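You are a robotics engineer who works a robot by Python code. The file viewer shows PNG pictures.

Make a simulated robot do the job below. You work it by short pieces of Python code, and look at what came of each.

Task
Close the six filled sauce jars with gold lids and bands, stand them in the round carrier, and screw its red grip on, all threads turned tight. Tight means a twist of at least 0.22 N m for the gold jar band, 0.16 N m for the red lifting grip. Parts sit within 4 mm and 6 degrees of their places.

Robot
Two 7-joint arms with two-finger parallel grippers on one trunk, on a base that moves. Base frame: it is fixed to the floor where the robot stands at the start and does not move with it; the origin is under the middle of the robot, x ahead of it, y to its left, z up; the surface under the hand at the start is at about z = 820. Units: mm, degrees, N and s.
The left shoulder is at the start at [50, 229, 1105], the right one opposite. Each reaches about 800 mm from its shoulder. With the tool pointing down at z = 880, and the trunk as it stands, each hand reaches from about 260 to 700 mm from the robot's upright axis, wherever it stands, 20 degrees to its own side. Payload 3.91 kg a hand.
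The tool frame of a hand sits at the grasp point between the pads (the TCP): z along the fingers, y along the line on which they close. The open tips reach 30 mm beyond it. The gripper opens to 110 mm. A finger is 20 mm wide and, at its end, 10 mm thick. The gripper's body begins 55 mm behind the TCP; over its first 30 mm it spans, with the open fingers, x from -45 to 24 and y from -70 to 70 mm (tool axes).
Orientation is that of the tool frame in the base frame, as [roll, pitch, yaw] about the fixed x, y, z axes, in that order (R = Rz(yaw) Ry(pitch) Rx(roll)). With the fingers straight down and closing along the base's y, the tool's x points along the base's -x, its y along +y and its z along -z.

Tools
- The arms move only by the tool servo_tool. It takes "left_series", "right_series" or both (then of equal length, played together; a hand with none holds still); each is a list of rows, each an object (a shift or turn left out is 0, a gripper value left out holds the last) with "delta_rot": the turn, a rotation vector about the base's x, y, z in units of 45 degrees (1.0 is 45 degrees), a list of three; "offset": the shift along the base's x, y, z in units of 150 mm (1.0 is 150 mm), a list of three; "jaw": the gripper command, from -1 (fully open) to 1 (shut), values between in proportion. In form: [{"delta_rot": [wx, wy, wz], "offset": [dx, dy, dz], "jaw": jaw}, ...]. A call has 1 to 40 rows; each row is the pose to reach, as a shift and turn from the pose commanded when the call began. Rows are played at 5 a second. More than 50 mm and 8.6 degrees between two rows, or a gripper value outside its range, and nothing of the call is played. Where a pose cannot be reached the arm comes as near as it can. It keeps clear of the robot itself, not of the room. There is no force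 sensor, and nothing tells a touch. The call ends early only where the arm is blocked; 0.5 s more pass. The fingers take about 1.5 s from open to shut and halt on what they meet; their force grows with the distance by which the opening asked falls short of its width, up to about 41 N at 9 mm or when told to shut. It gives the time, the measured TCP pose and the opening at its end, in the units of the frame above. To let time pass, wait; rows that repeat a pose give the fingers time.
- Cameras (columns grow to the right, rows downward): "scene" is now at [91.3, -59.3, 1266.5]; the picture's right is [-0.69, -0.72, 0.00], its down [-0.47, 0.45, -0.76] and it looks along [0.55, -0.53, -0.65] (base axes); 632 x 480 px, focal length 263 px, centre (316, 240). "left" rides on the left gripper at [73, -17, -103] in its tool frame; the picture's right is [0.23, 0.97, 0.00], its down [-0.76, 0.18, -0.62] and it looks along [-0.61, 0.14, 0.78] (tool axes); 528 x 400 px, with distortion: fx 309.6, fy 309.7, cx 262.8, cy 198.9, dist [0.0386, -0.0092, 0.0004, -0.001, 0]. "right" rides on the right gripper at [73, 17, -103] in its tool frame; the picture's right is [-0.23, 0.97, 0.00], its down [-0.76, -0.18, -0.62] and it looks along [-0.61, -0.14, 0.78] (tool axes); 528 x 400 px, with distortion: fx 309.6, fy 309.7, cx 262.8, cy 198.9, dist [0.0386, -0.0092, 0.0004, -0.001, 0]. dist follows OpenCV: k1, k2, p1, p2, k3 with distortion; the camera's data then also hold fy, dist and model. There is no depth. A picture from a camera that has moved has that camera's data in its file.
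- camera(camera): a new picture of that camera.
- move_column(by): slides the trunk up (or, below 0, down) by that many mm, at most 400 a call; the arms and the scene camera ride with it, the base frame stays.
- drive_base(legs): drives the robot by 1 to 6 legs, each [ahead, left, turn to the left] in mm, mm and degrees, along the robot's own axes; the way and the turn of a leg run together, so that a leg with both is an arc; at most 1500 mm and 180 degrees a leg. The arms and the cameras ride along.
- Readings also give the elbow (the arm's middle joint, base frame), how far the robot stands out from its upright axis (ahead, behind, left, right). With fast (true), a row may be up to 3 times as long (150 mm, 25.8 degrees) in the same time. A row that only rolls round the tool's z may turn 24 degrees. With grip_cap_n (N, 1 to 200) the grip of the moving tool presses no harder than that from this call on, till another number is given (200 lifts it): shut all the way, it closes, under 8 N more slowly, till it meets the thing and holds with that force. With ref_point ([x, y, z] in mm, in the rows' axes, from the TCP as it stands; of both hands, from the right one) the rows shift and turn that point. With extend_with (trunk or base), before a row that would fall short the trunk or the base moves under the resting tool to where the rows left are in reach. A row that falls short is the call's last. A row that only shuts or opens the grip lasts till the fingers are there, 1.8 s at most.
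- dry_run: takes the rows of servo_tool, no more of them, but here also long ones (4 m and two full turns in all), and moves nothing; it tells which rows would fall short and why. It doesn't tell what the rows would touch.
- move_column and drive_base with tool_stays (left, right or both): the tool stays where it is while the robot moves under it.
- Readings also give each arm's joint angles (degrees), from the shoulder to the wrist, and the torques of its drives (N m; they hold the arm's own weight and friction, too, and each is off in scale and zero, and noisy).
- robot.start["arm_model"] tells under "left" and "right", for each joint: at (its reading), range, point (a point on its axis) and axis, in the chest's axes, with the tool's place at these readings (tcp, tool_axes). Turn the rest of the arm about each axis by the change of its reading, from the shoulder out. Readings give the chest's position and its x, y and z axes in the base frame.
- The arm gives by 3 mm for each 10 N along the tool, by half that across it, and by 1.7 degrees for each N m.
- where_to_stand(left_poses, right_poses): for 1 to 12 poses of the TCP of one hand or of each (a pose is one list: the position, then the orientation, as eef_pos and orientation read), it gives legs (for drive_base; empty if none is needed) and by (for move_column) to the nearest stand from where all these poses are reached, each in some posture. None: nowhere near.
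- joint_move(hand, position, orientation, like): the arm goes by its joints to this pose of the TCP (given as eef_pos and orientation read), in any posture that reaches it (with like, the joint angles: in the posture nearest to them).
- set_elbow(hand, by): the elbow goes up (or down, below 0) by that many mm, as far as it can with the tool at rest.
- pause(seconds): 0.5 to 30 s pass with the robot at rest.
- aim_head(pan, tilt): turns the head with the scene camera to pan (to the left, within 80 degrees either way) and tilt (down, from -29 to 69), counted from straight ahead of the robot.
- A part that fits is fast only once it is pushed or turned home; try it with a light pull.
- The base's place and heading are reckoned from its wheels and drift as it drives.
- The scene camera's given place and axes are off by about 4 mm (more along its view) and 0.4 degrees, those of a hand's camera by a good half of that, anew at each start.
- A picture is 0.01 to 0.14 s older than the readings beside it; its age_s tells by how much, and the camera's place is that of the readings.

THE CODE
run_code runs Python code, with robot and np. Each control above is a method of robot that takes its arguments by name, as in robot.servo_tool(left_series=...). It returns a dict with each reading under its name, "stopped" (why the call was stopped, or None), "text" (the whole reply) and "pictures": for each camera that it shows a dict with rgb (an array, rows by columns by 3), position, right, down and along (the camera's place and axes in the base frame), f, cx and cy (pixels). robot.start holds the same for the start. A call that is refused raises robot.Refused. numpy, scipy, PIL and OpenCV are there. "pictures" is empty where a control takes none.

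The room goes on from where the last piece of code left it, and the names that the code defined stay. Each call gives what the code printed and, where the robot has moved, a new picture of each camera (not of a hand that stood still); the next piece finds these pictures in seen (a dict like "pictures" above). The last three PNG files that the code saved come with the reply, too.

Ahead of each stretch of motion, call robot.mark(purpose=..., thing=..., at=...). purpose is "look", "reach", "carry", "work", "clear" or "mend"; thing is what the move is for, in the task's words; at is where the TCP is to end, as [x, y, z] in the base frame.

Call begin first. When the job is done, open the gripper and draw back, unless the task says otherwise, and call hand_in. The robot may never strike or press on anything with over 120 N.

Request:
begin()

```text
The code runs in /workdir/runs/start0.
clock: 0.0
left_eef_pos: [350.1, -43.1, 1151.2]
left_orientation: [180.0, 0.0, -179.9]
left_opening: 109.9
left_joint angles: [111.7, 4.5, -70.2, 87.5, -67.7, 110.9, -89.0]
left_joint torques: [12.48, 1.85, 6.29, -1.16, -0.08, -0.04, 0.17]
left_elbow: [334.3, 235.7, 1227.2]
right_eef_pos: [319.8, -357.3, 1099.5]
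right_orientation: [179.8, -0.1, -180.0]
right_opening: 109.7
right_joint angles: [-2.7, 110.8, 28.0, 117.2, -59.6, 101.0, -144.1]
right_joint torques: [5.68, 8.2, 4.61, -2.87, -0.03, 0.05, 0.24]
right_elbow: [72.3, -512.3, 1221.1]
trunk travel left (down, up): [-325.0, 178.0]
robot x, y, heading: [0.8, -1.1, -0.2]
stands out: [407.0, 295.0, 295.0, 587.0]
chest position: [-1.6, -1.3, 1104.5]
chest axes: [[1.0, 0.0, 0.0], [0.0, 1.0, 0.0], [0.0, 0.0, 1.0]]
head pan, tilt: [-43.7, 40.2]
at 0 s; pictures: scene, right, left
```

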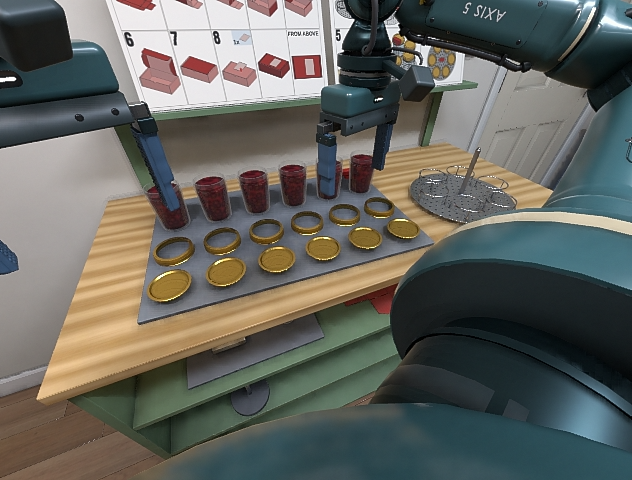

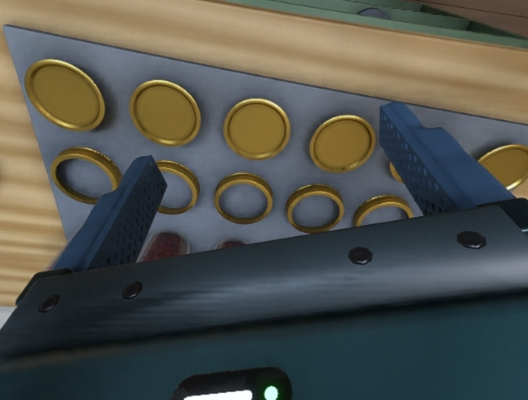

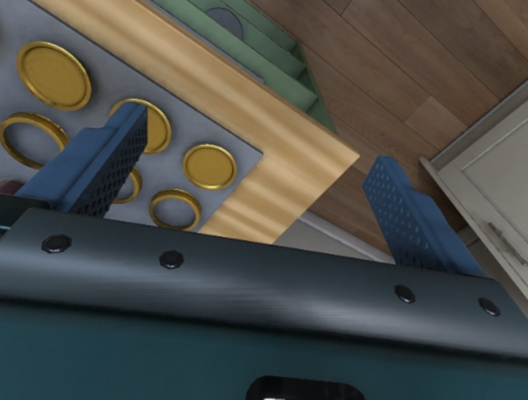

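```python
import json, cv2
from PIL import Image
s=robot.start
for k,v in s.items():
    if k not in('pictures','text'): print(k, v)
for k,p in s['pictures'].items():
    print(k,{a:b for a,b in p.items() if a!='rgb'})
def save(img,name,sc=2,crop=None):
    if crop is not None:
        x0,y0,x1,y1=crop; img=img[y0:y1,x0:x1]
    im=cv2.resize(np.ascontiguousarray(img),None,fx=sc,fy=sc,interpolation=cv2.INTER_CUBIC)
    Image.fromarray(im).save(name)
sc=s['pictures']['scene']['rgb']
save(sc,'a.png',4,(120,130,440,340))
save(sc,'b.png',6,(380,120,560,250))
save(sc,'c.png',4,(100,0,500,130))
```

```text
stopped None
clock 0.0
left_eef_pos [350.1, -43.1, 1151.2]
left_orientation [180.0, 0.0, -179.9]
left_opening 109.9
left_joint angles [111.7, 4.5, -70.2, 87.5, -67.7, 110.9, -89.0]
left_joint torques [12.48, 1.85, 6.29, -1.16, -0.08, -0.04, 0.17]
left_elbow [334.3, 235.7, 1227.2]
right_eef_pos [319.8, -357.3, 1099.5]
right_orientation [179.8, -0.1, -180.0]
right_opening 109.7
right_joint angles [-2.7, 110.8, 28.0, 117.2, -59.6, 101.0, -144.1]
right_joint torques [5.68, 8.2, 4.61, -2.87, -0.03, 0.05, 0.24]
right_elbow [72.3, -512.3, 1221.1]
trunk travel left (down, up) [-325.0, 178.0]
robot x, y, heading [0.8, -1.1, -0.2]
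stands out [407.0, 295.0, 295.0, 587.0]
chest position [-1.6, -1.3, 1104.5]
chest axes [[1.0, 0.0, 0.0], [0.0, 1.0, 0.0], [0.0, 0.0, 1.0]]
head pan, tilt [-43.7, 40.2]
arm_model {'left': {'at': [111.72, 4.52, -70.23, 87.5, -67.75, 110.94, -89.03], 'range': [[-66.0, 170.0], [-23.0, 147.0], [-147.0, 147.0], [2.0, 144.0], [-164.0, 164.0], [-115.0, 115.0], [-172.0, 172.0]], 'point': [[50.0, 164.6, 0.0], [50.0, 229.0, 0.0], [136.1, 236.3, 34.3], [336.0, 234.7, 121.2], [353.0, 147.4, 162.6], [349.8, -43.1, 235.5], [349.8, -43.1, 180.5]], 'axis': [[0.0, -1.0, 0.0], [-0.3701, 0.0, 0.929], [-0.9261, -0.0789, -0.3689], [0.3731, -0.3371, -0.8644], [0.0157, 0.9338, -0.3574], [0.9999, -0.0168, 0.0], [0.0, 0.0, 1.0]], 'slides': [False, False, False, False, False, False, False], 'tcp': [349.8, -43.1, 45.5], 'tool_axes': [[-1.0, -0.0001, 0.0], [-0.0001, 1.0, 0.0], [0.0, 0.0, -1.0]]}, 'right': {'at': [-2.73, 110.84, 27.96, 117.15, -59.61, 100.96, -144.14], 'range': [[-66.0, 170.0], [-23.0, 147.0], [-147.0, 147.0], [2.0, 144.0], [-164.0, 164.0], [-115.0, 115.0], [-172.0, 172.0]], 'point': [[50.0, -164.6, 0.0], [50.0, -229.0, 0.0], [51.6, -315.9, 33.0], [73.3, -515.4, 118.1], [158.3, -475.3, 146.2], [320.6, -358.0, 185.0], [320.6, -358.0, 130.0]], 'axis': [[0.0, -1.0, 0.0], [-0.9989, 0.0, 0.0476], [0.0169, -0.9346, 0.3554], [-0.429, 0.3142, 0.8469], [0.7959, 0.5749, 0.1898], [-0.5856, 0.8106, -0.0001], [-0.0002, -0.0002, -1.0]], 'slides': [False, False, False, False, False, False, False], 'tcp': [320.6, -358.1, -5.0], 'tool_axes': [[-1.0, 0.0002, 0.0002], [0.0002, 1.0, -0.0002], [-0.0002, -0.0002, -1.0]]}}
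scene {'position': array([  91.3,  -59.3, 1266.5]), 'right': array([-0.6908, -0.7231,  0.    ]), 'down': array([-0.4668,  0.446 , -0.7636]), 'along': array([ 0.5522, -0.5275, -0.6456]), 'f': 262.9, 'cx': 316.0, 'cy': 240.0, 'age_s': 0.088}
right {'position': array([ 247. , -341.5, 1203.1]), 'right': array([ 0.2276,  0.9738, -0.0015]), 'down': array([ 0.7615, -0.1771,  0.6235]), 'along': array([ 0.6068, -0.143 , -0.7818]), 'f': 309.6, 'cx': 262.8, 'cy': 198.9, 'fy': 309.7, 'dist': array([ 0.0386, -0.0092,  0.0004, -0.001 ,  0.    ]), 'model': 'radial', 'age_s': 0.083}
left {'position': array([ 276.4,  -59.2, 1252.9]), 'right': array([-2.267e-01,  9.739e-01,  3.000e-04]), 'down': array([0.7616, 0.1771, 0.6234]), 'along': array([ 0.6071,  0.1416, -0.782 ]), 'f': 309.6, 'cx': 262.8, 'cy': 198.9, 'fy': 309.7, 'dist': array([ 0.0386, -0.0092,  0.0004, -0.001 ,  0.    ]), 'model': 'radial', 'age_s': 0.094}
at 0 s; pictures: a.png, b.png, c.png
```

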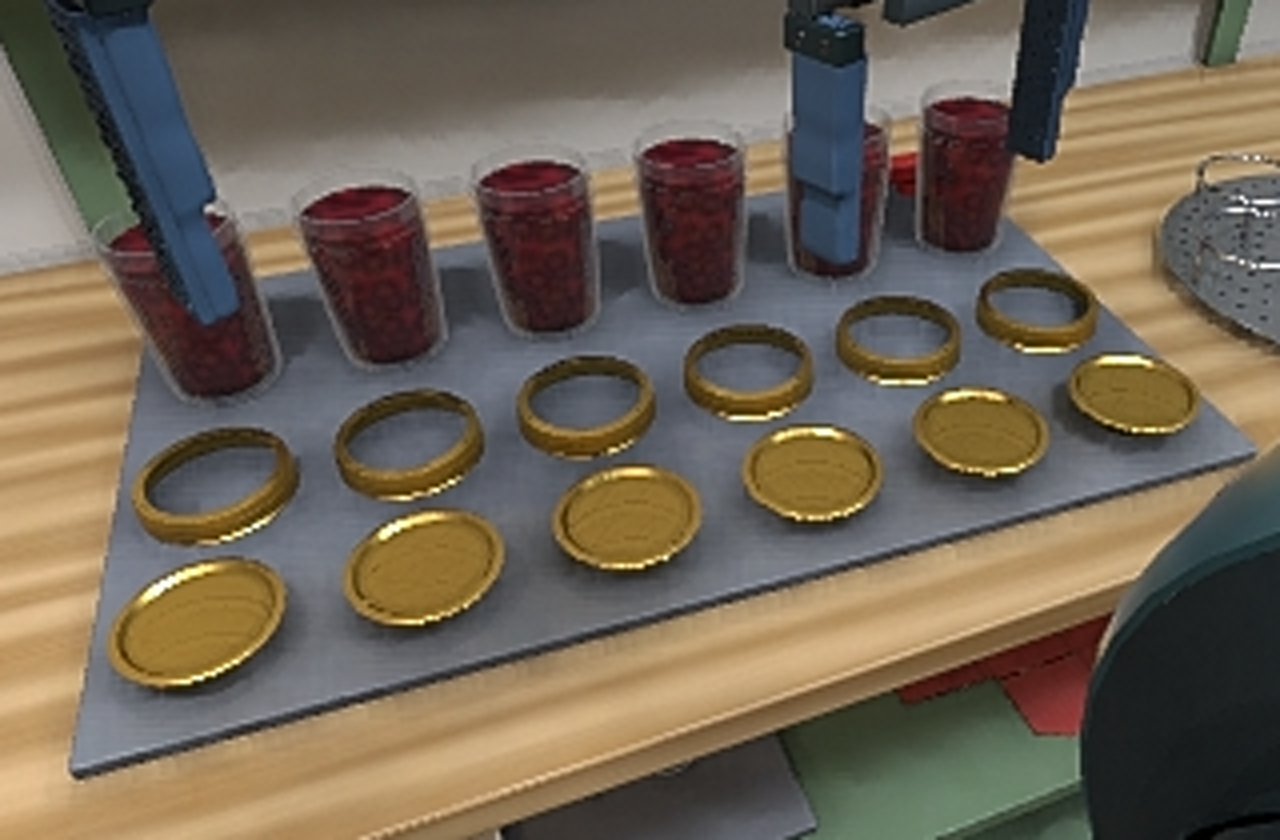

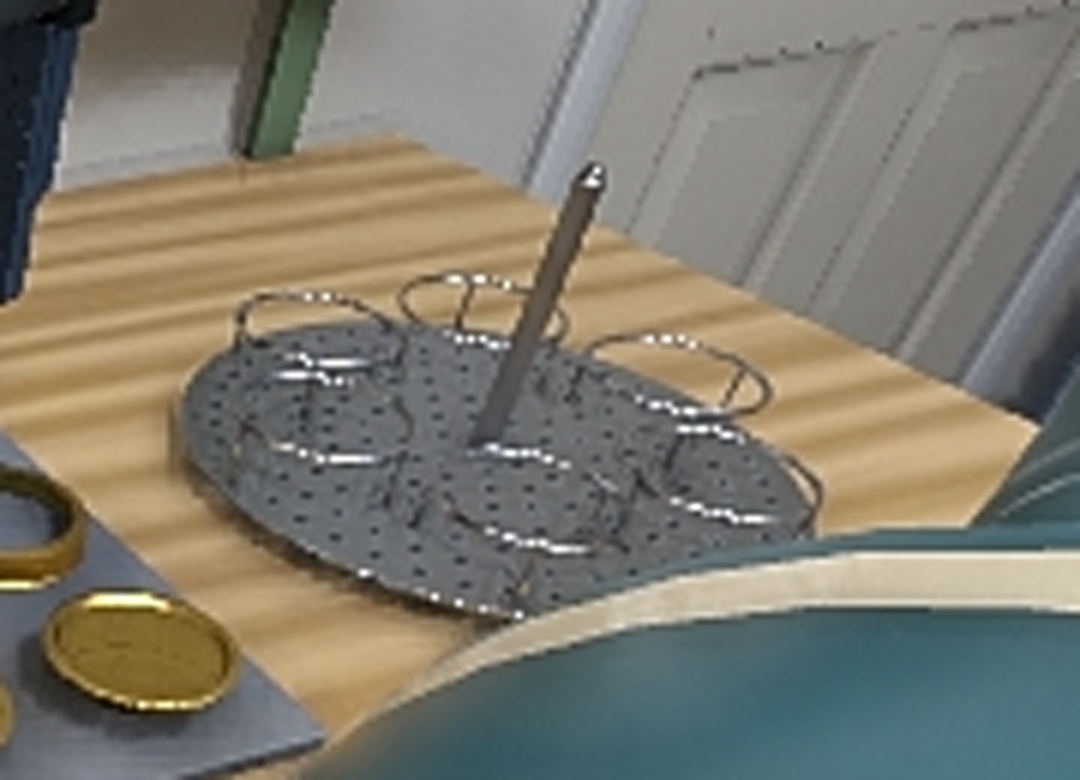

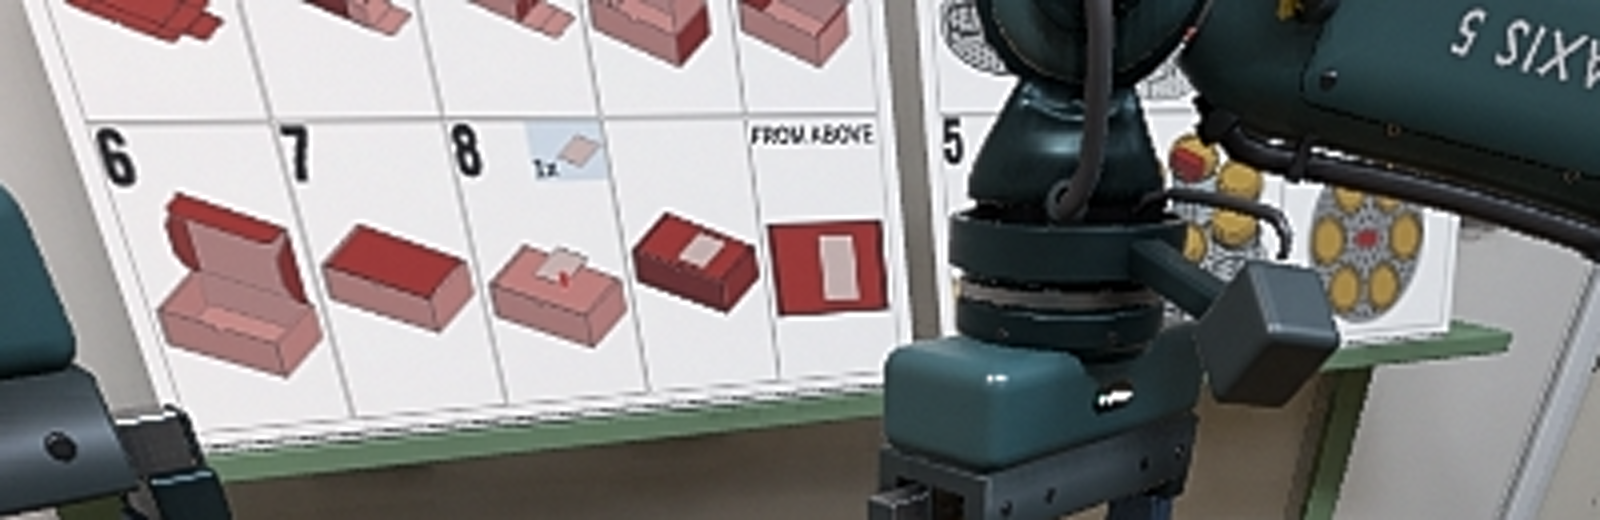

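```python
from scipy.spatial.transform import Rotation as Rot
from scipy.optimize import least_squares
def ray(p,u,v):
    if 'dist' in p and p.get('dist') is not None:
        K=np.array([[p['f'],0,p['cx']],[0,p.get('fy',p['f']),p['cy']],[0,0,1]])
        xy=cv2.undistortPoints(np.array([[[u,v]]],float),K,np.array(p['dist'],float))[0,0]
    else:
        xy=((u-p['cx'])/p['f'],(v-p['cy'])/p['f'])
    d=np.array(p['along'])+xy[0]*np.array(p['right'])+xy[1]*np.array(p['down'])
    return np.array(p['position'],float),d/np.linalg.norm(d)
def bp(p,u,v,z):
    o,d=ray(p,u,v); return o+d*(z-o[2])/d[2]
def proj(p,X):
    X=np.atleast_2d(np.array(X,float))-np.array(p['position'])
    c=np.stack([X@np.array(p['right']),X@np.array(p['down']),X@np.array(p['along'])],1)
    x=c[:,0]/c[:,2];y=c[:,1]/c[:,2]
    if 'dist' in p and p.get('dist') is not None:
        k1,k2,p1,p2,k3=p['dist'];r2=x*x+y*y;f=1+k1*r2+k2*r2**2+k3*r2**3
        x,y=x*f+2*p1*x*y+p2*(r2+2*x*x), y*f+p1*(r2+2*y*y)+2*p2*x*y
    return np.stack([p['cx']+p['f']*x,p['cy']+p.get('fy',p['f'])*y],1)
def tri(obs):
    A=np.zeros((3,3));b=np.zeros(3)
    for p,u,v in obs:
        o,d=ray(p,u,v);M=np.eye(3)-np.outer(d,d);A+=M;b+=M@o
    X=np.linalg.solve(A,b)
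    return X,[float(np.linalg.norm(proj(p,X)[0]-[u,v])) for p,u,v in obs]
P0=s['pictures'];S=P0['scene'];R_=P0['right'];L_=P0['left']
lid_s=[(170,286),(226,272),(276.5,259.5),(323,248.3),(365,238),(403.3,228.7)]
for u,v in lid_s: print('lid',bp(S,u,v,835).round(1))
for u,v in [(174,250),(222.4,240),(266.4,230),(307,221.5),(344.5,213.5),(379,206.5)]: print('band',bp(S,u,v,835).round(1))
for u,v in [(175,220),(219,213),(257,206),(293,200),(327,194),(359,188)]: print('jar',bp(S,u,v,825).round(1))
print('carrier',bp(S,461,194,825))
print('table corners',bp(S,37,399,820),bp(S,109,200,820),bp(S,446,143,820))
print(tri([(S,170,286),(L_,209.5,166)]))
print(tri([(S,403.3,228.7),(R_,65,95)]))
print(tri([(S,365,238),(R_,165.5,112)]))
print(tri([(S,323,248.3),(R_,257,128.5)]))
print(tri([(S,276.5,259.5),(R_,342.5,143.5),(L_,54,75)]))
print('mat',tri([(S,138.5,322.5),(L_,264,153)]),tri([(S,434,243),(R_,5,25)]))
print('table',tri([(S,37,399),(L_,360,155)]))
save(R_['rgb'],'a.png',3);save(L_['rgb'],'b.png',3)
```

```text
lid [564.3 -85.8 835. ]
lid [ 518.9 -191.1  835. ]
lid [ 473.1 -296.3  835. ]
lid [ 425.7 -402.5  835. ]
lid [ 379.3 -508.3  835. ]
lid [ 332.7 -613.3  835. ]
band [ 671.8 -136.   835. ]
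band [ 624.8 -239.8  835. ]
band [ 581.4 -344.9  835. ]
band [ 535.1 -448.7  835. ]
band [ 489.2 -553.2  835. ]
band [ 442.4 -655.5  835. ]
jar [ 811.4 -189.8  825. ]
jar [ 756.9 -297.9  825. ]
jar [ 711.  -400.7  825. ]
jar [ 661.4 -503.   825. ]
jar [ 613.  -607.6  825. ]
jar [ 565.8 -714.5  825. ]
carrier [ 309.35664042 -925.37497353  825.        ]
table corners [495.69398007 146.17351436 820.        ] [1075.63915772  -81.23631495  820.        ] [  561.09114122 -1347.30509471   820.        ]
(array([540.46132866, -82.23748266, 856.70623187]), [1.3082253745614534, 1.5006456905551462])
(array([ 321.71310397, -586.89521433,  855.32899842]), [0.18872799406470575, 0.5535566491189882])
(array([ 364.41070595, -485.42251418,  857.00772367]), [0.07715753739322326, 0.16685072782312232])
(array([ 409.80839014, -386.93726358,  854.67014174]), [0.2513788074710152, 0.5053214890746297])
(array([ 457.38475697, -286.00875448,  849.66663458]), [1.1015181907108034, 0.7949937740843523, 2.091603012555114])
mat (array([504.23656707,  -7.8928445 , 848.18953886]), [2.6789804854451726, 2.559148786889966]) (array([ 248.27328817, -615.91739429,  835.38910635]), [0.6268060588448768, 2.0890629017176425])
table (array([480.4248283 , 139.91973772, 837.75443139]), [1.85181481567055, 1.1846104744313228])
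at 0 s; pictures: a.png, b.png
```

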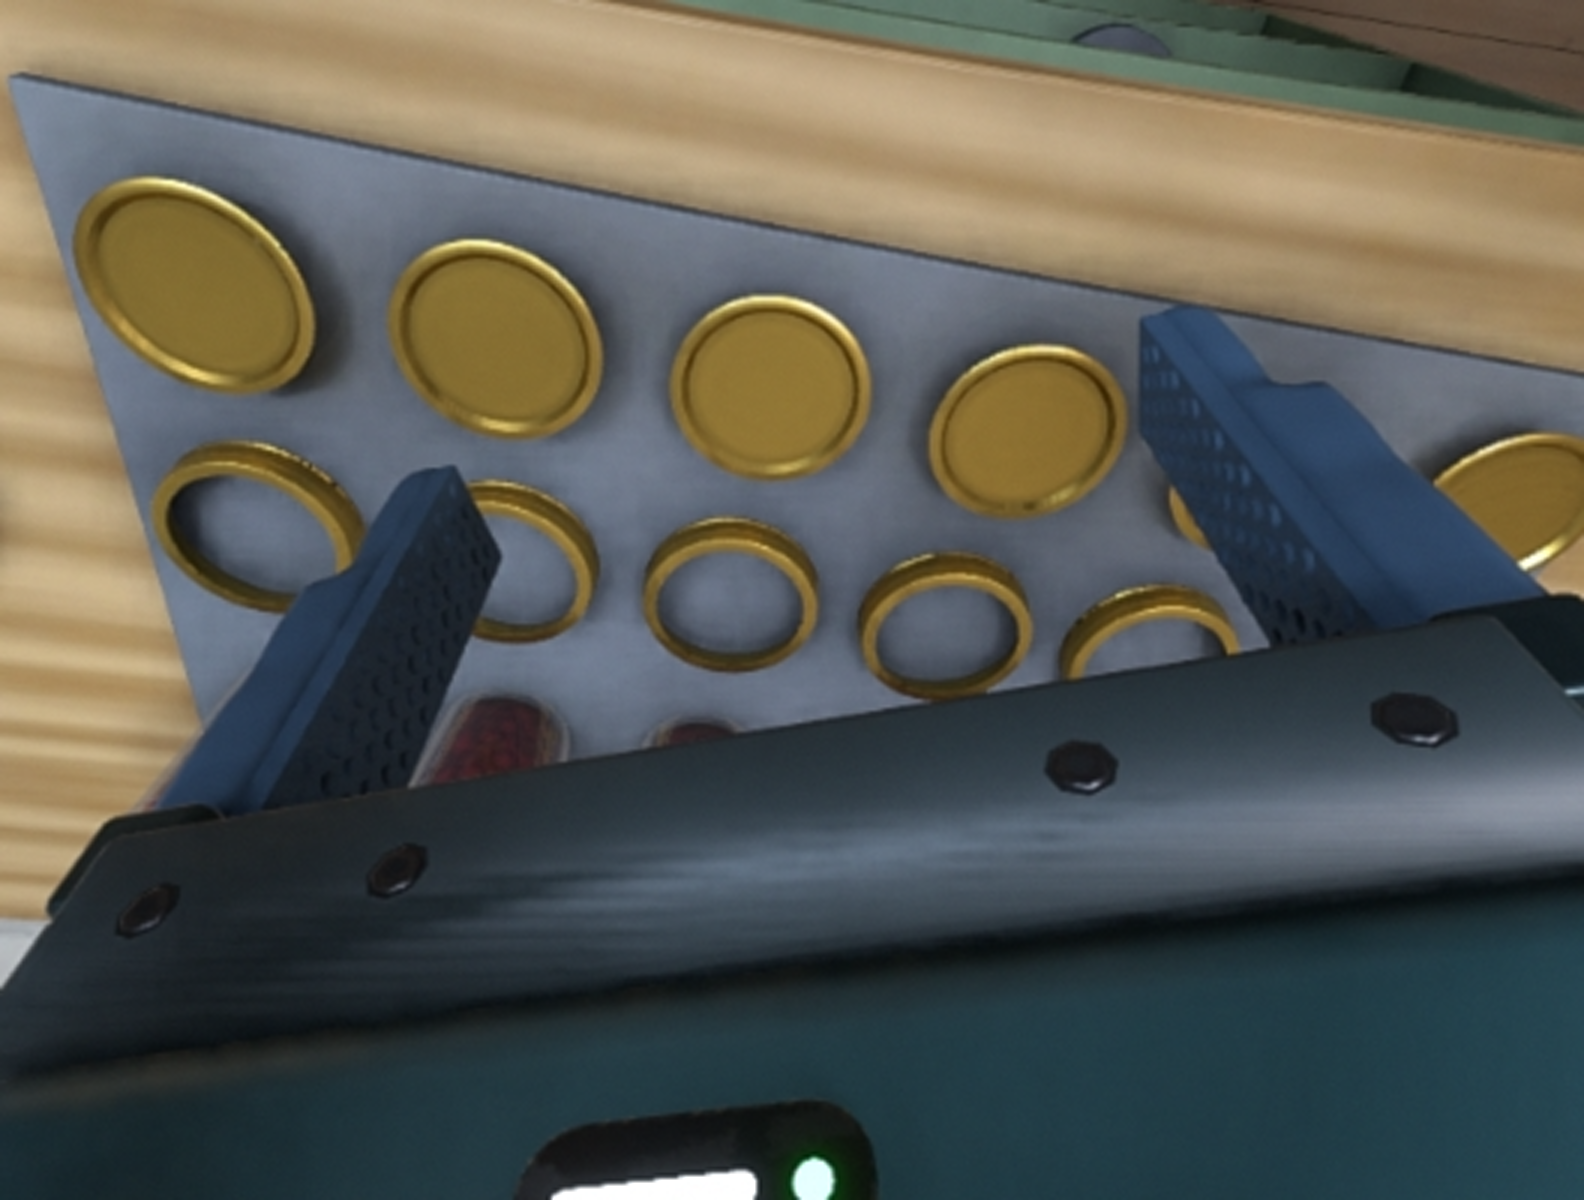

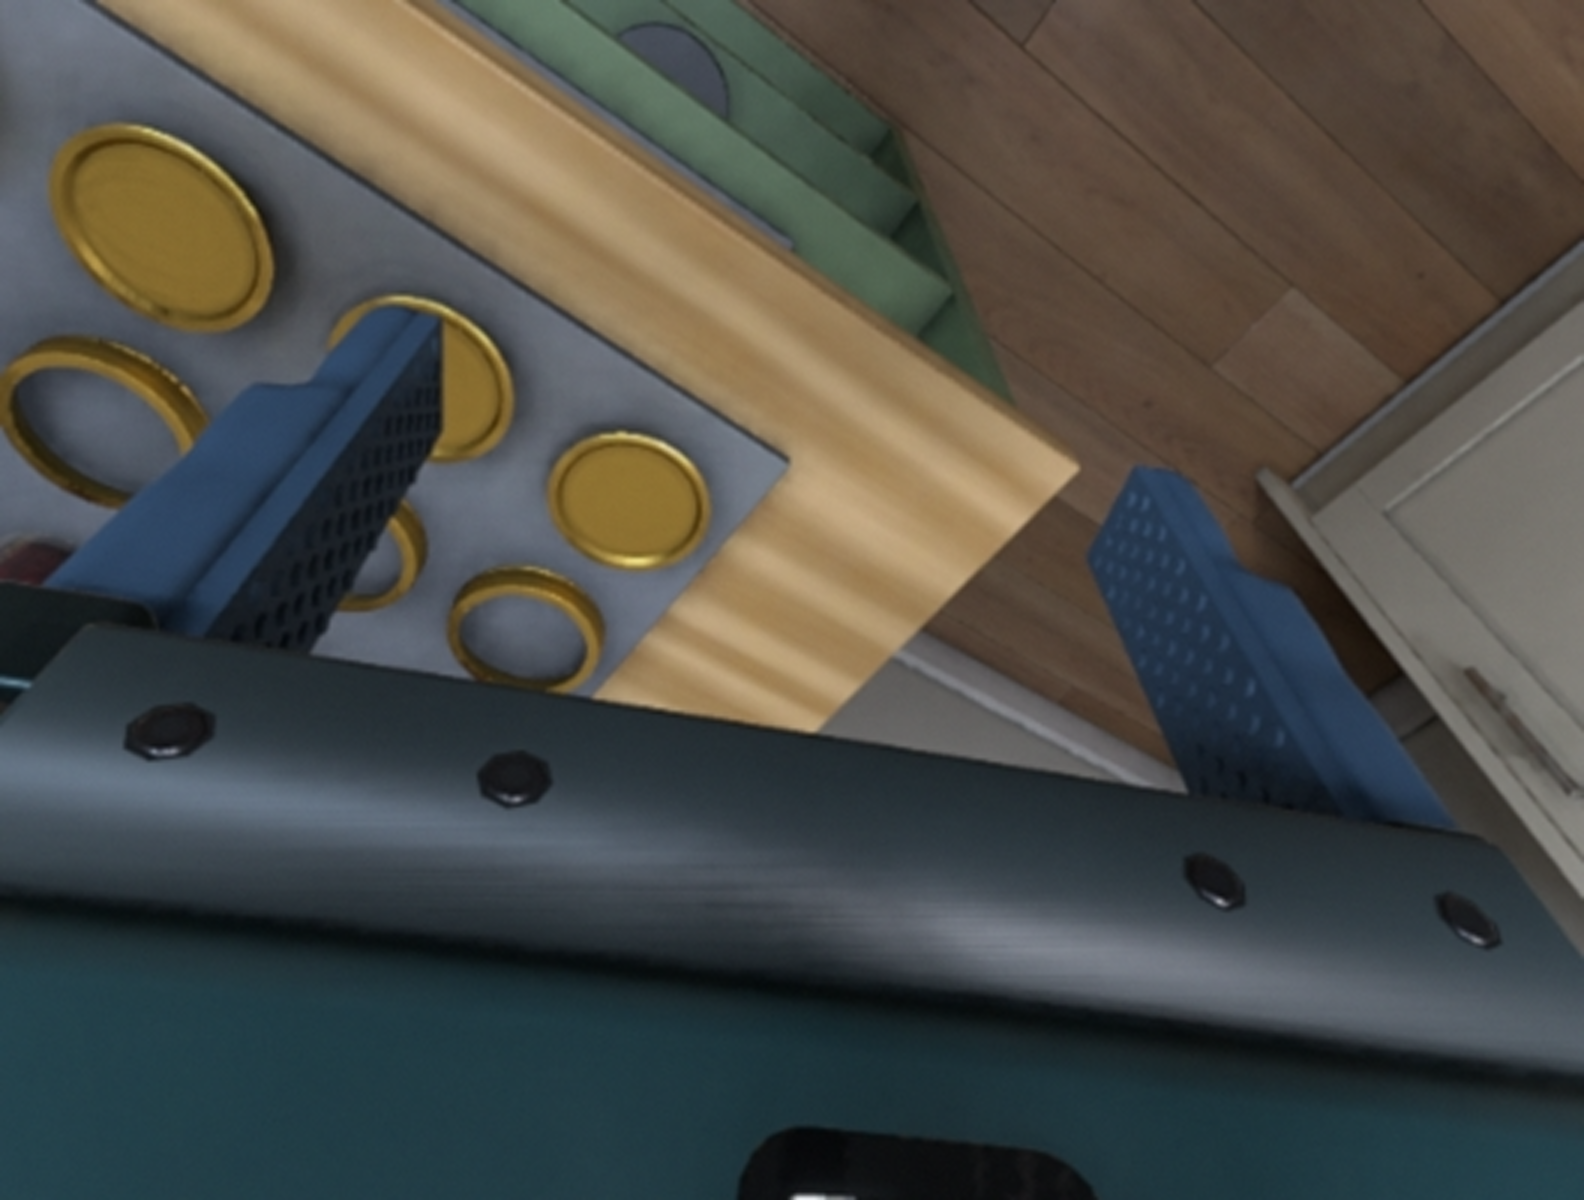

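```python
print('floor corner',bp(S,170,457,0),bp(L_,297,42,0))
print('shelf corner',tri([(S,134,427),(L_,317,98)]))
print('disc',tri([(S,250,397),(L_,222,27)]))
a=bp(S,37,399,836);b=bp(S,390,311,836); print(a,b,np.degrees(np.arctan2(*(a-b)[[0,1]])))
a=bp(L_,360,155,836);b=bp(L_,140,0,836); print(a,b,np.degrees(np.arctan2(*(a-b)[[0,1]])))
a=bp(R_,527,57,836);b=bp(R_,200,0,836); print(a,b,np.degrees(np.arctan2(*(a-b)[[0,1]])))
th=np.radians(-23.8);V=np.array([np.cos(th),np.sin(th),0]);U=np.array([-np.sin(th),np.cos(th),0])
def T(X): X=np.array(X,float);return np.array([X@V,X@U,X[2]]).round(1)
print(T(bp(S,170,457,0)),T(tri([(S,134,427),(L_,317,98)])[0]),T(a),T(b))
save(sc,'a.png',4,(20,290,420,480))
print(robot.where_to_stand(right_poses=[[710,-390,970,180,0,156]]))
```

```text
floor corner [637.78257938 181.12074996   0.        ] [504.90347166 123.33337727   0.        ]
shelf corner (array([494.9695732 , 111.30033972, 580.45061101]), [1.8595048728227055, 1.3572315720858448])
disc (array([ 441.46857418, -121.52868034,  403.23473973]), [0.07195642518211971, 0.04741274473643888])
[481.20281841 138.81052169 836.        ] [ 208.39341543 -367.88279502  836.        ] 28.298523875828046
[481.77147663 142.7051764  836.        ] [ 352.64136829 -182.9168664   836.        ] 21.63151415996357
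[404.57943774 -83.03346723 836.        ] [ 271.8154268  -411.75854678  836.        ] 21.99257630267405
[510.5 423.1   0. ] [408.  301.6 580.5] [403.7  87.3 836. ] [ 414.9 -267.1  836. ]
{'stopped': None, 'text': 'legs: [[75.0, -75.0, 0.0], [0.0, 0.0, 30.0]]\nby: 0.0', 'legs': [[75.0, -75.0, 0.0], [0.0, 0.0, 30.0]], 'by': 0.0, 'pictures': {}}
at 0 s; pictures: scene, a.png
```

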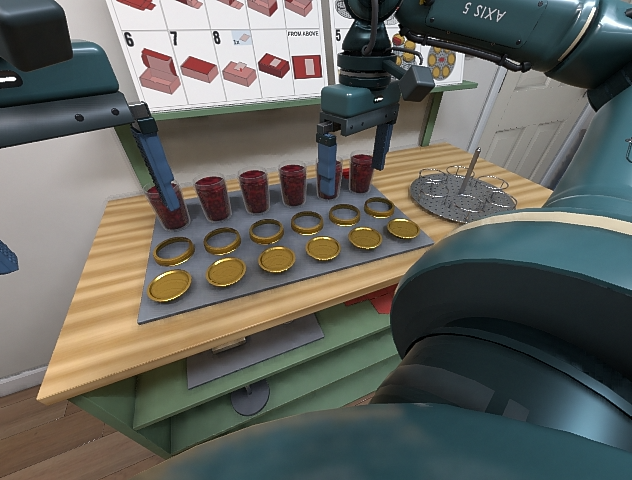

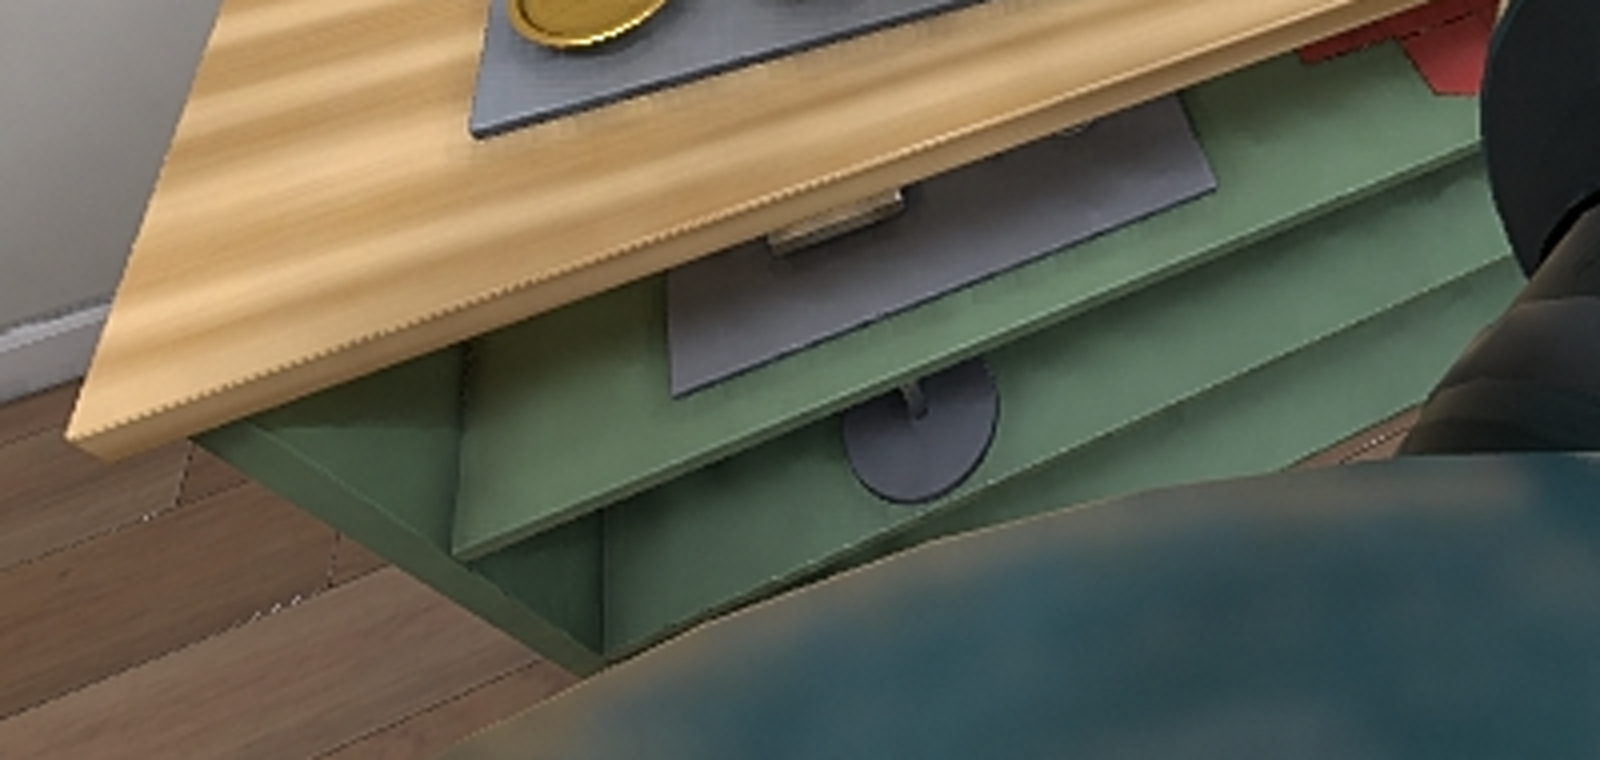

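```python
imgs=[robot.camera(camera='scene')['pictures']['scene']['rgb'].astype(float) for i in range(6)]
av=np.mean(imgs,0)
g=(255*(av/255)**0.7).astype(np.uint8)
save(g,'a.png',9,(250,195,425,285))
save(g,'b.png',9,(135,170,300,310))
save(g,'c.png',12,(300,140,400,210))
print(bp(L_,420,157,850),T(bp(L_,420,157,850)),T(bp(L_,430,162,0)),T(bp(L_,527,80,0)))
```

```text
[458.26466968 223.97333114 850.        ] [328.9 389.9 850. ] [ 427.8 1151.5    0. ] [ -15.9 1125.     0. ]
at 0 s; pictures: a.png, b.png, c.png
```

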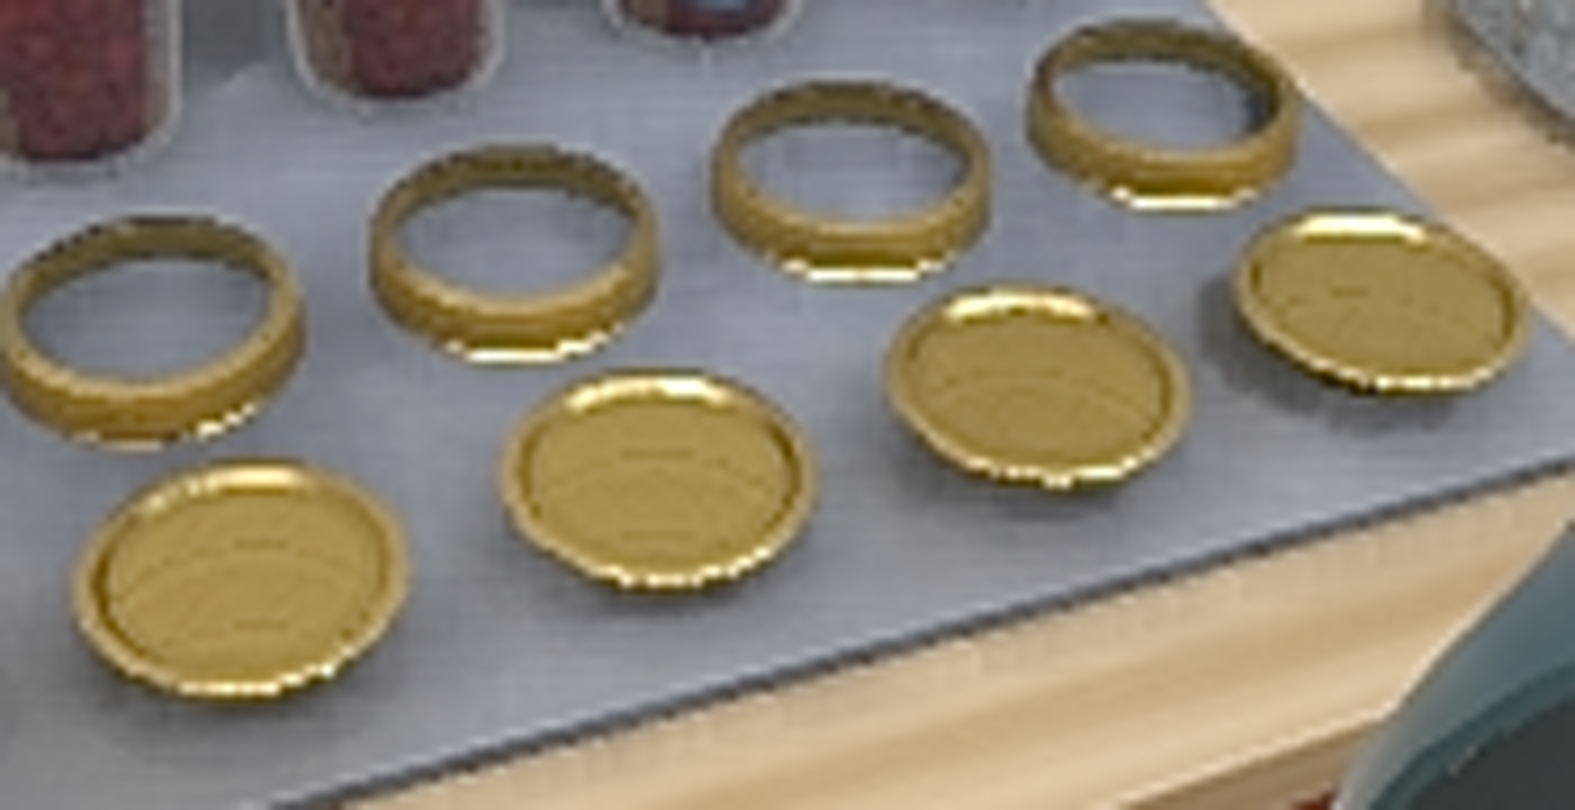

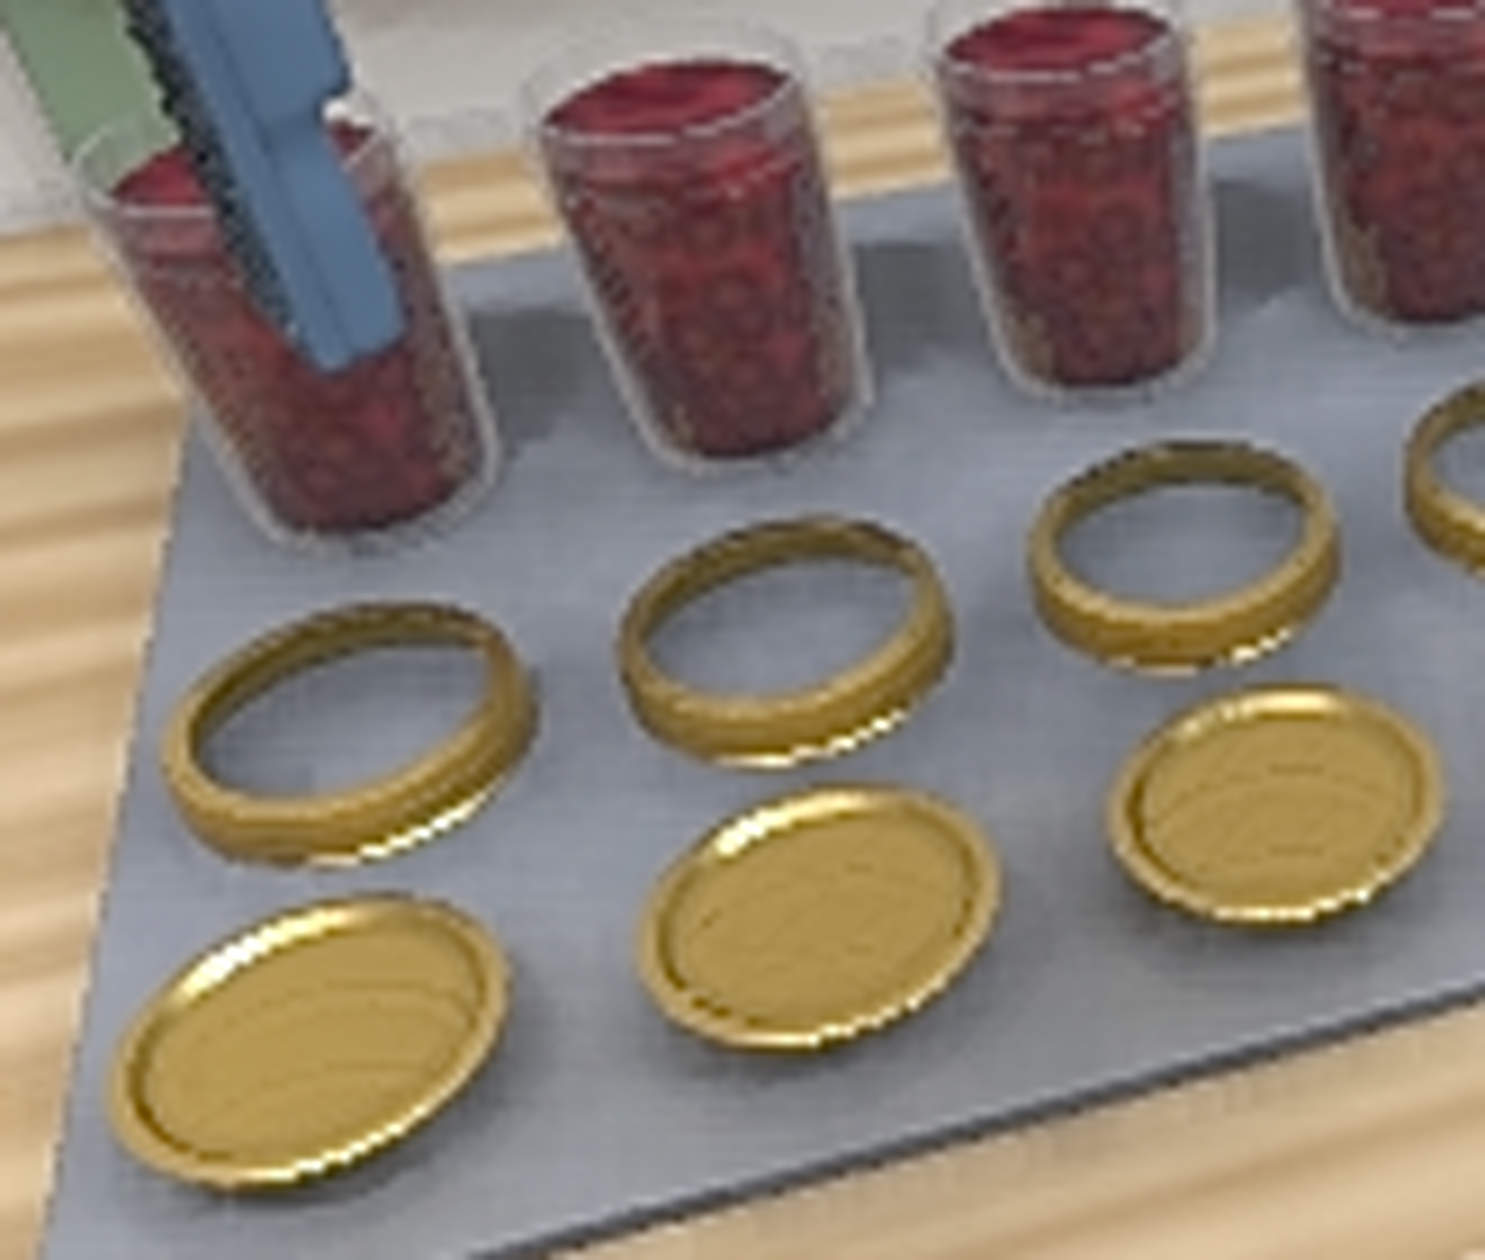

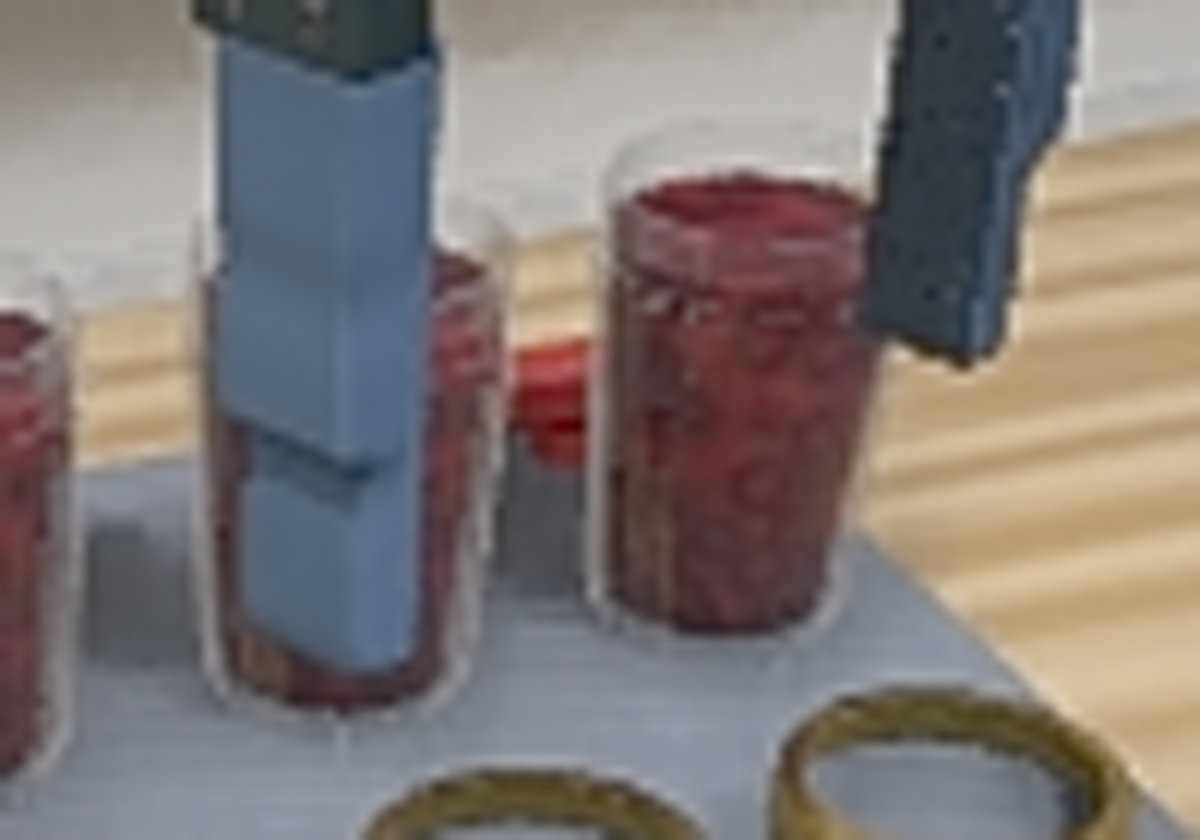

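```python
for z in (820,836):
    a=bp(S,45,397.5,z);b=bp(S,370,291,z); print('edge',T(a),T(b),np.degrees(np.arctan2(*(a-b)[[0,1]])))
    a=bp(S,138.5,322.5,z+4);b=bp(S,434,243,z+4); print('mat',T(a),T(b),np.degrees(np.arctan2(*(a-b)[[0,1]])),np.linalg.norm(a-b))
    a=bp(R_,5,25,z+4);b=bp(R_,527,125,z+4); print('matR',T(a),T(b),np.degrees(np.arctan2(*(a-b)[[0,1]])))
    a=bp(L_,264,153,z+4);b=bp(L_,35,0,z+4); print('matL',T(a),T(b),np.degrees(np.arctan2(*(a-b)[[0,1]])))
    a=bp(R_,527,51,z);b=bp(R_,220,0,z); print('edgeR',T(a),T(b),np.degrees(np.arctan2(*(a-b)[[0,1]])))
    a=bp(L_,360,155,z);b=bp(L_,127,0,z); print('edgeL',T(a),T(b),np.degrees(np.arctan2(*(a-b)[[0,1]])))
    print('grip',T(bp(S,346.5,178,z+4)))
import inspect
print([m for m in dir(robot) if not m.startswith('_')])
```

```text
edge [392.9 323.1 820. ] [ 405.9 -248.2  820. ] 22.499791824122934
mat [486.  204.6 824. ] [ 485.1 -476.9  824. ] 23.874706105088144 681.4156604666043
matR [ 479.8 -469.6  824. ] [477.7 155.2 824. ] -156.39455907525434
matL [474.7 208.5 824. ] [ 473.2 -122.1  824. ] 24.051391966548653
edgeR [399.8  95.9 820. ] [ 413.1 -249.1  820. ] 21.59433491332127
edgeL [387.3 335.3 820. ] [410.3 -40.2 820. ] 20.300117214092285
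grip [ 888.6 -417.3  824. ]
edge [382.7 310.9 836. ] [ 395.2 -240.   836. ] 22.499791824122934
mat [472.3 196.5 840. ] [ 471.5 -460.2  840. ] 23.874706105088148 656.7769021220493
matR [ 474.9 -458.7  840. ] [472.8 139.6 840. ] -156.39455907525434
matL [467.3 202.9 840. ] [ 465.9 -115.4  840. ] 24.051391966548664
edgeR [398.3  83.  836. ] [ 411.1 -247.6  836. ] 21.59433491332127
edgeL [383.2 325.  836. ] [405.3 -36.5 836. ] 20.300117214092285
grip [ 860.4 -402.9  840. ]
['Refused', 'start']
at 0 s; pictures: none, as the robot has not moved
```

```python
th=np.radians(-23.85);V=np.array([np.cos(th),np.sin(th),0]);U=np.array([-np.sin(th),np.cos(th),0]);Z=np.array([0,0,1.])
def T(X): X=np.array(X,float);return np.array([X@V,X@U,X[2]]).round(1)
def W(v,u,z): return v*V+u*U+z*Z
ST=dict(s)
def upd(r):
    for k,v in r.items():
        if k not in('pictures','text'): ST[k]=v
    return r
def leg_to(v,u,hd):
    x,y,h=ST['robot x, y, heading']; tgt=W(v,u,0)[:2]-[x,y]
    hr=np.radians(h); d=np.array([[np.cos(hr),np.sin(hr)],[-np.sin(hr),np.cos(hr)]])@tgt
    t=np.radians(hd-h)
    M=np.eye(2) if abs(t)<1e-4 else np.array([[np.sin(t),-(1-np.cos(t))],[1-np.cos(t),np.sin(t)]])/t
    a=np.linalg.solve(M,d); return [float(a[0]),float(a[1]),float(hd-h)]
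lg=leg_to(80,-345,-23.85);print(lg)
robot.mark(purpose='reach',thing='sauce jars',at=W(530,-405,950).tolist())
r=upd(robot.drive_base(legs=[lg]));print(r['text'])
r=upd(robot.aim_head(pan=-12,tilt=32));print(r['text'])
```

```text
[6.639175179307498, -355.68276278794644, -23.650000000000002]
clock: 3.6
left_eef_pos: [233.1, -534.4, 1150.8]
left_orientation: [179.9, 0.1, 156.8]
left_opening: 109.9
left_joint angles: [111.7, 4.5, -70.2, 87.5, -67.7, 111.0, -89.0]
left_joint torques: [12.23, 2.35, 6.48, -1.09, -0.02, -0.05, 0.15]
left_elbow: [331.4, -273.5, 1226.9]
right_eef_pos: [82.7, -812.4, 1099.5]
right_orientation: [-179.9, 0.0, 156.7]
right_opening: 109.7
right_joint angles: [-2.7, 110.8, 28.0, 117.1, -59.6, 101.0, -144.1]
right_joint torques: [5.23, 9.14, 4.62, -2.68, -0.06, 0.02, 0.2]
right_elbow: [-206.0, -860.8, 1224.6]
trunk travel left (down, up): [-325.0, 178.0]
robot x, y, heading: [-71.2, -360.0, -23.3]
stands out: [407.0, 295.0, 295.0, 587.0]
chest position: [-70.7, -357.9, 1104.7]
chest axes: [[0.9188, -0.3946, 0.0], [0.3946, 0.9188, 0.0001], [-0.0001, -0.0001, 1.0]]
head pan, tilt: [-43.7, 40.2]
clock: 5.0
left_eef_pos: [233.3, -534.1, 1150.8]
left_orientation: [179.9, 0.1, 156.8]
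left_opening: 109.9
left_joint angles: [111.7, 4.5, -70.2, 87.5, -67.7, 110.9, -89.0]
left_joint torques: [12.15, 1.51, 6.42, -1.23, -0.06, -0.06, 0.15]
left_elbow: [329.4, -272.4, 1226.0]
right_eef_pos: [82.8, -812.2, 1099.6]
right_orientation: [-179.9, 0.0, 156.7]
right_opening: 109.7
right_joint angles: [-2.7, 110.8, 28.0, 117.2, -59.6, 101.0, -144.1]
right_joint torques: [5.83, 8.18, 4.9, -2.81, -0.12, 0.03, 0.21]
right_elbow: [-206.0, -860.8, 1224.6]
trunk travel left (down, up): [-325.0, 178.0]
robot x, y, heading: [-71.1, -359.9, -23.3]
stands out: [407.0, 295.0, 295.0, 587.0]
chest position: [-70.6, -357.6, 1104.7]
chest axes: [[0.9189, -0.3946, 0.0], [0.3946, 0.9189, 0.0], [0.0, 0.0, 1.0]]
head pan, tilt: [-12.1, 32.1]
at 5 s; pictures: scene, right, left
```

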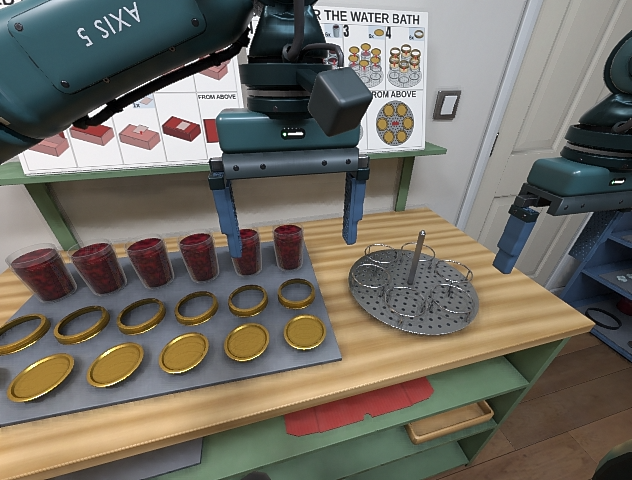

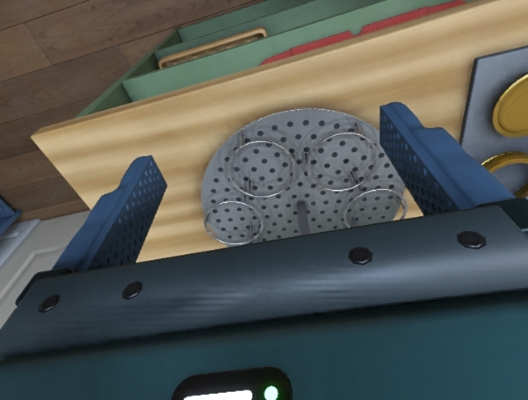

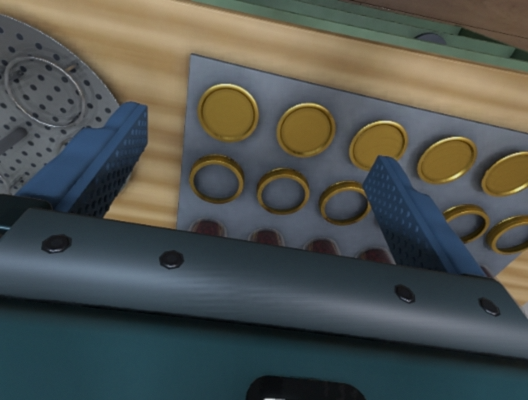

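```python
P1={k:dict(v) for k,v in seen.items()}
def cam(name,n=4):
    ps=[robot.camera(camera=name)['pictures'][name] for i in range(n)]
    p=dict(ps[-1]);p['rgb']=np.mean([q['rgb'].astype(float) for q in ps],0).round().astype(np.uint8);return p
for k in ('scene','left','right'): P1[k]=cam(k)
save(P1['scene']['rgb'],'a.png',8,(300,0,440,155))
save(P1['scene']['rgb'],'b.png',5,(170,210,490,380))
save(P1['left']['rgb'],'c.png',3,(0,0,528,300))
print({a:b for a,b in P1['scene'].items() if a!='rgb'})
```

```text
{'position': array([  30.7, -421.4, 1279. ]), 'right': array([-0.5778, -0.8162,  0.    ]), 'down': array([-0.4332,  0.3067, -0.8475]), 'along': array([ 0.6917, -0.4897, -0.5308]), 'f': 262.9, 'cx': 316.0, 'cy': 240.0, 'age_s': 0.083}
at 5 s; pictures: a.png, b.png, c.png
```

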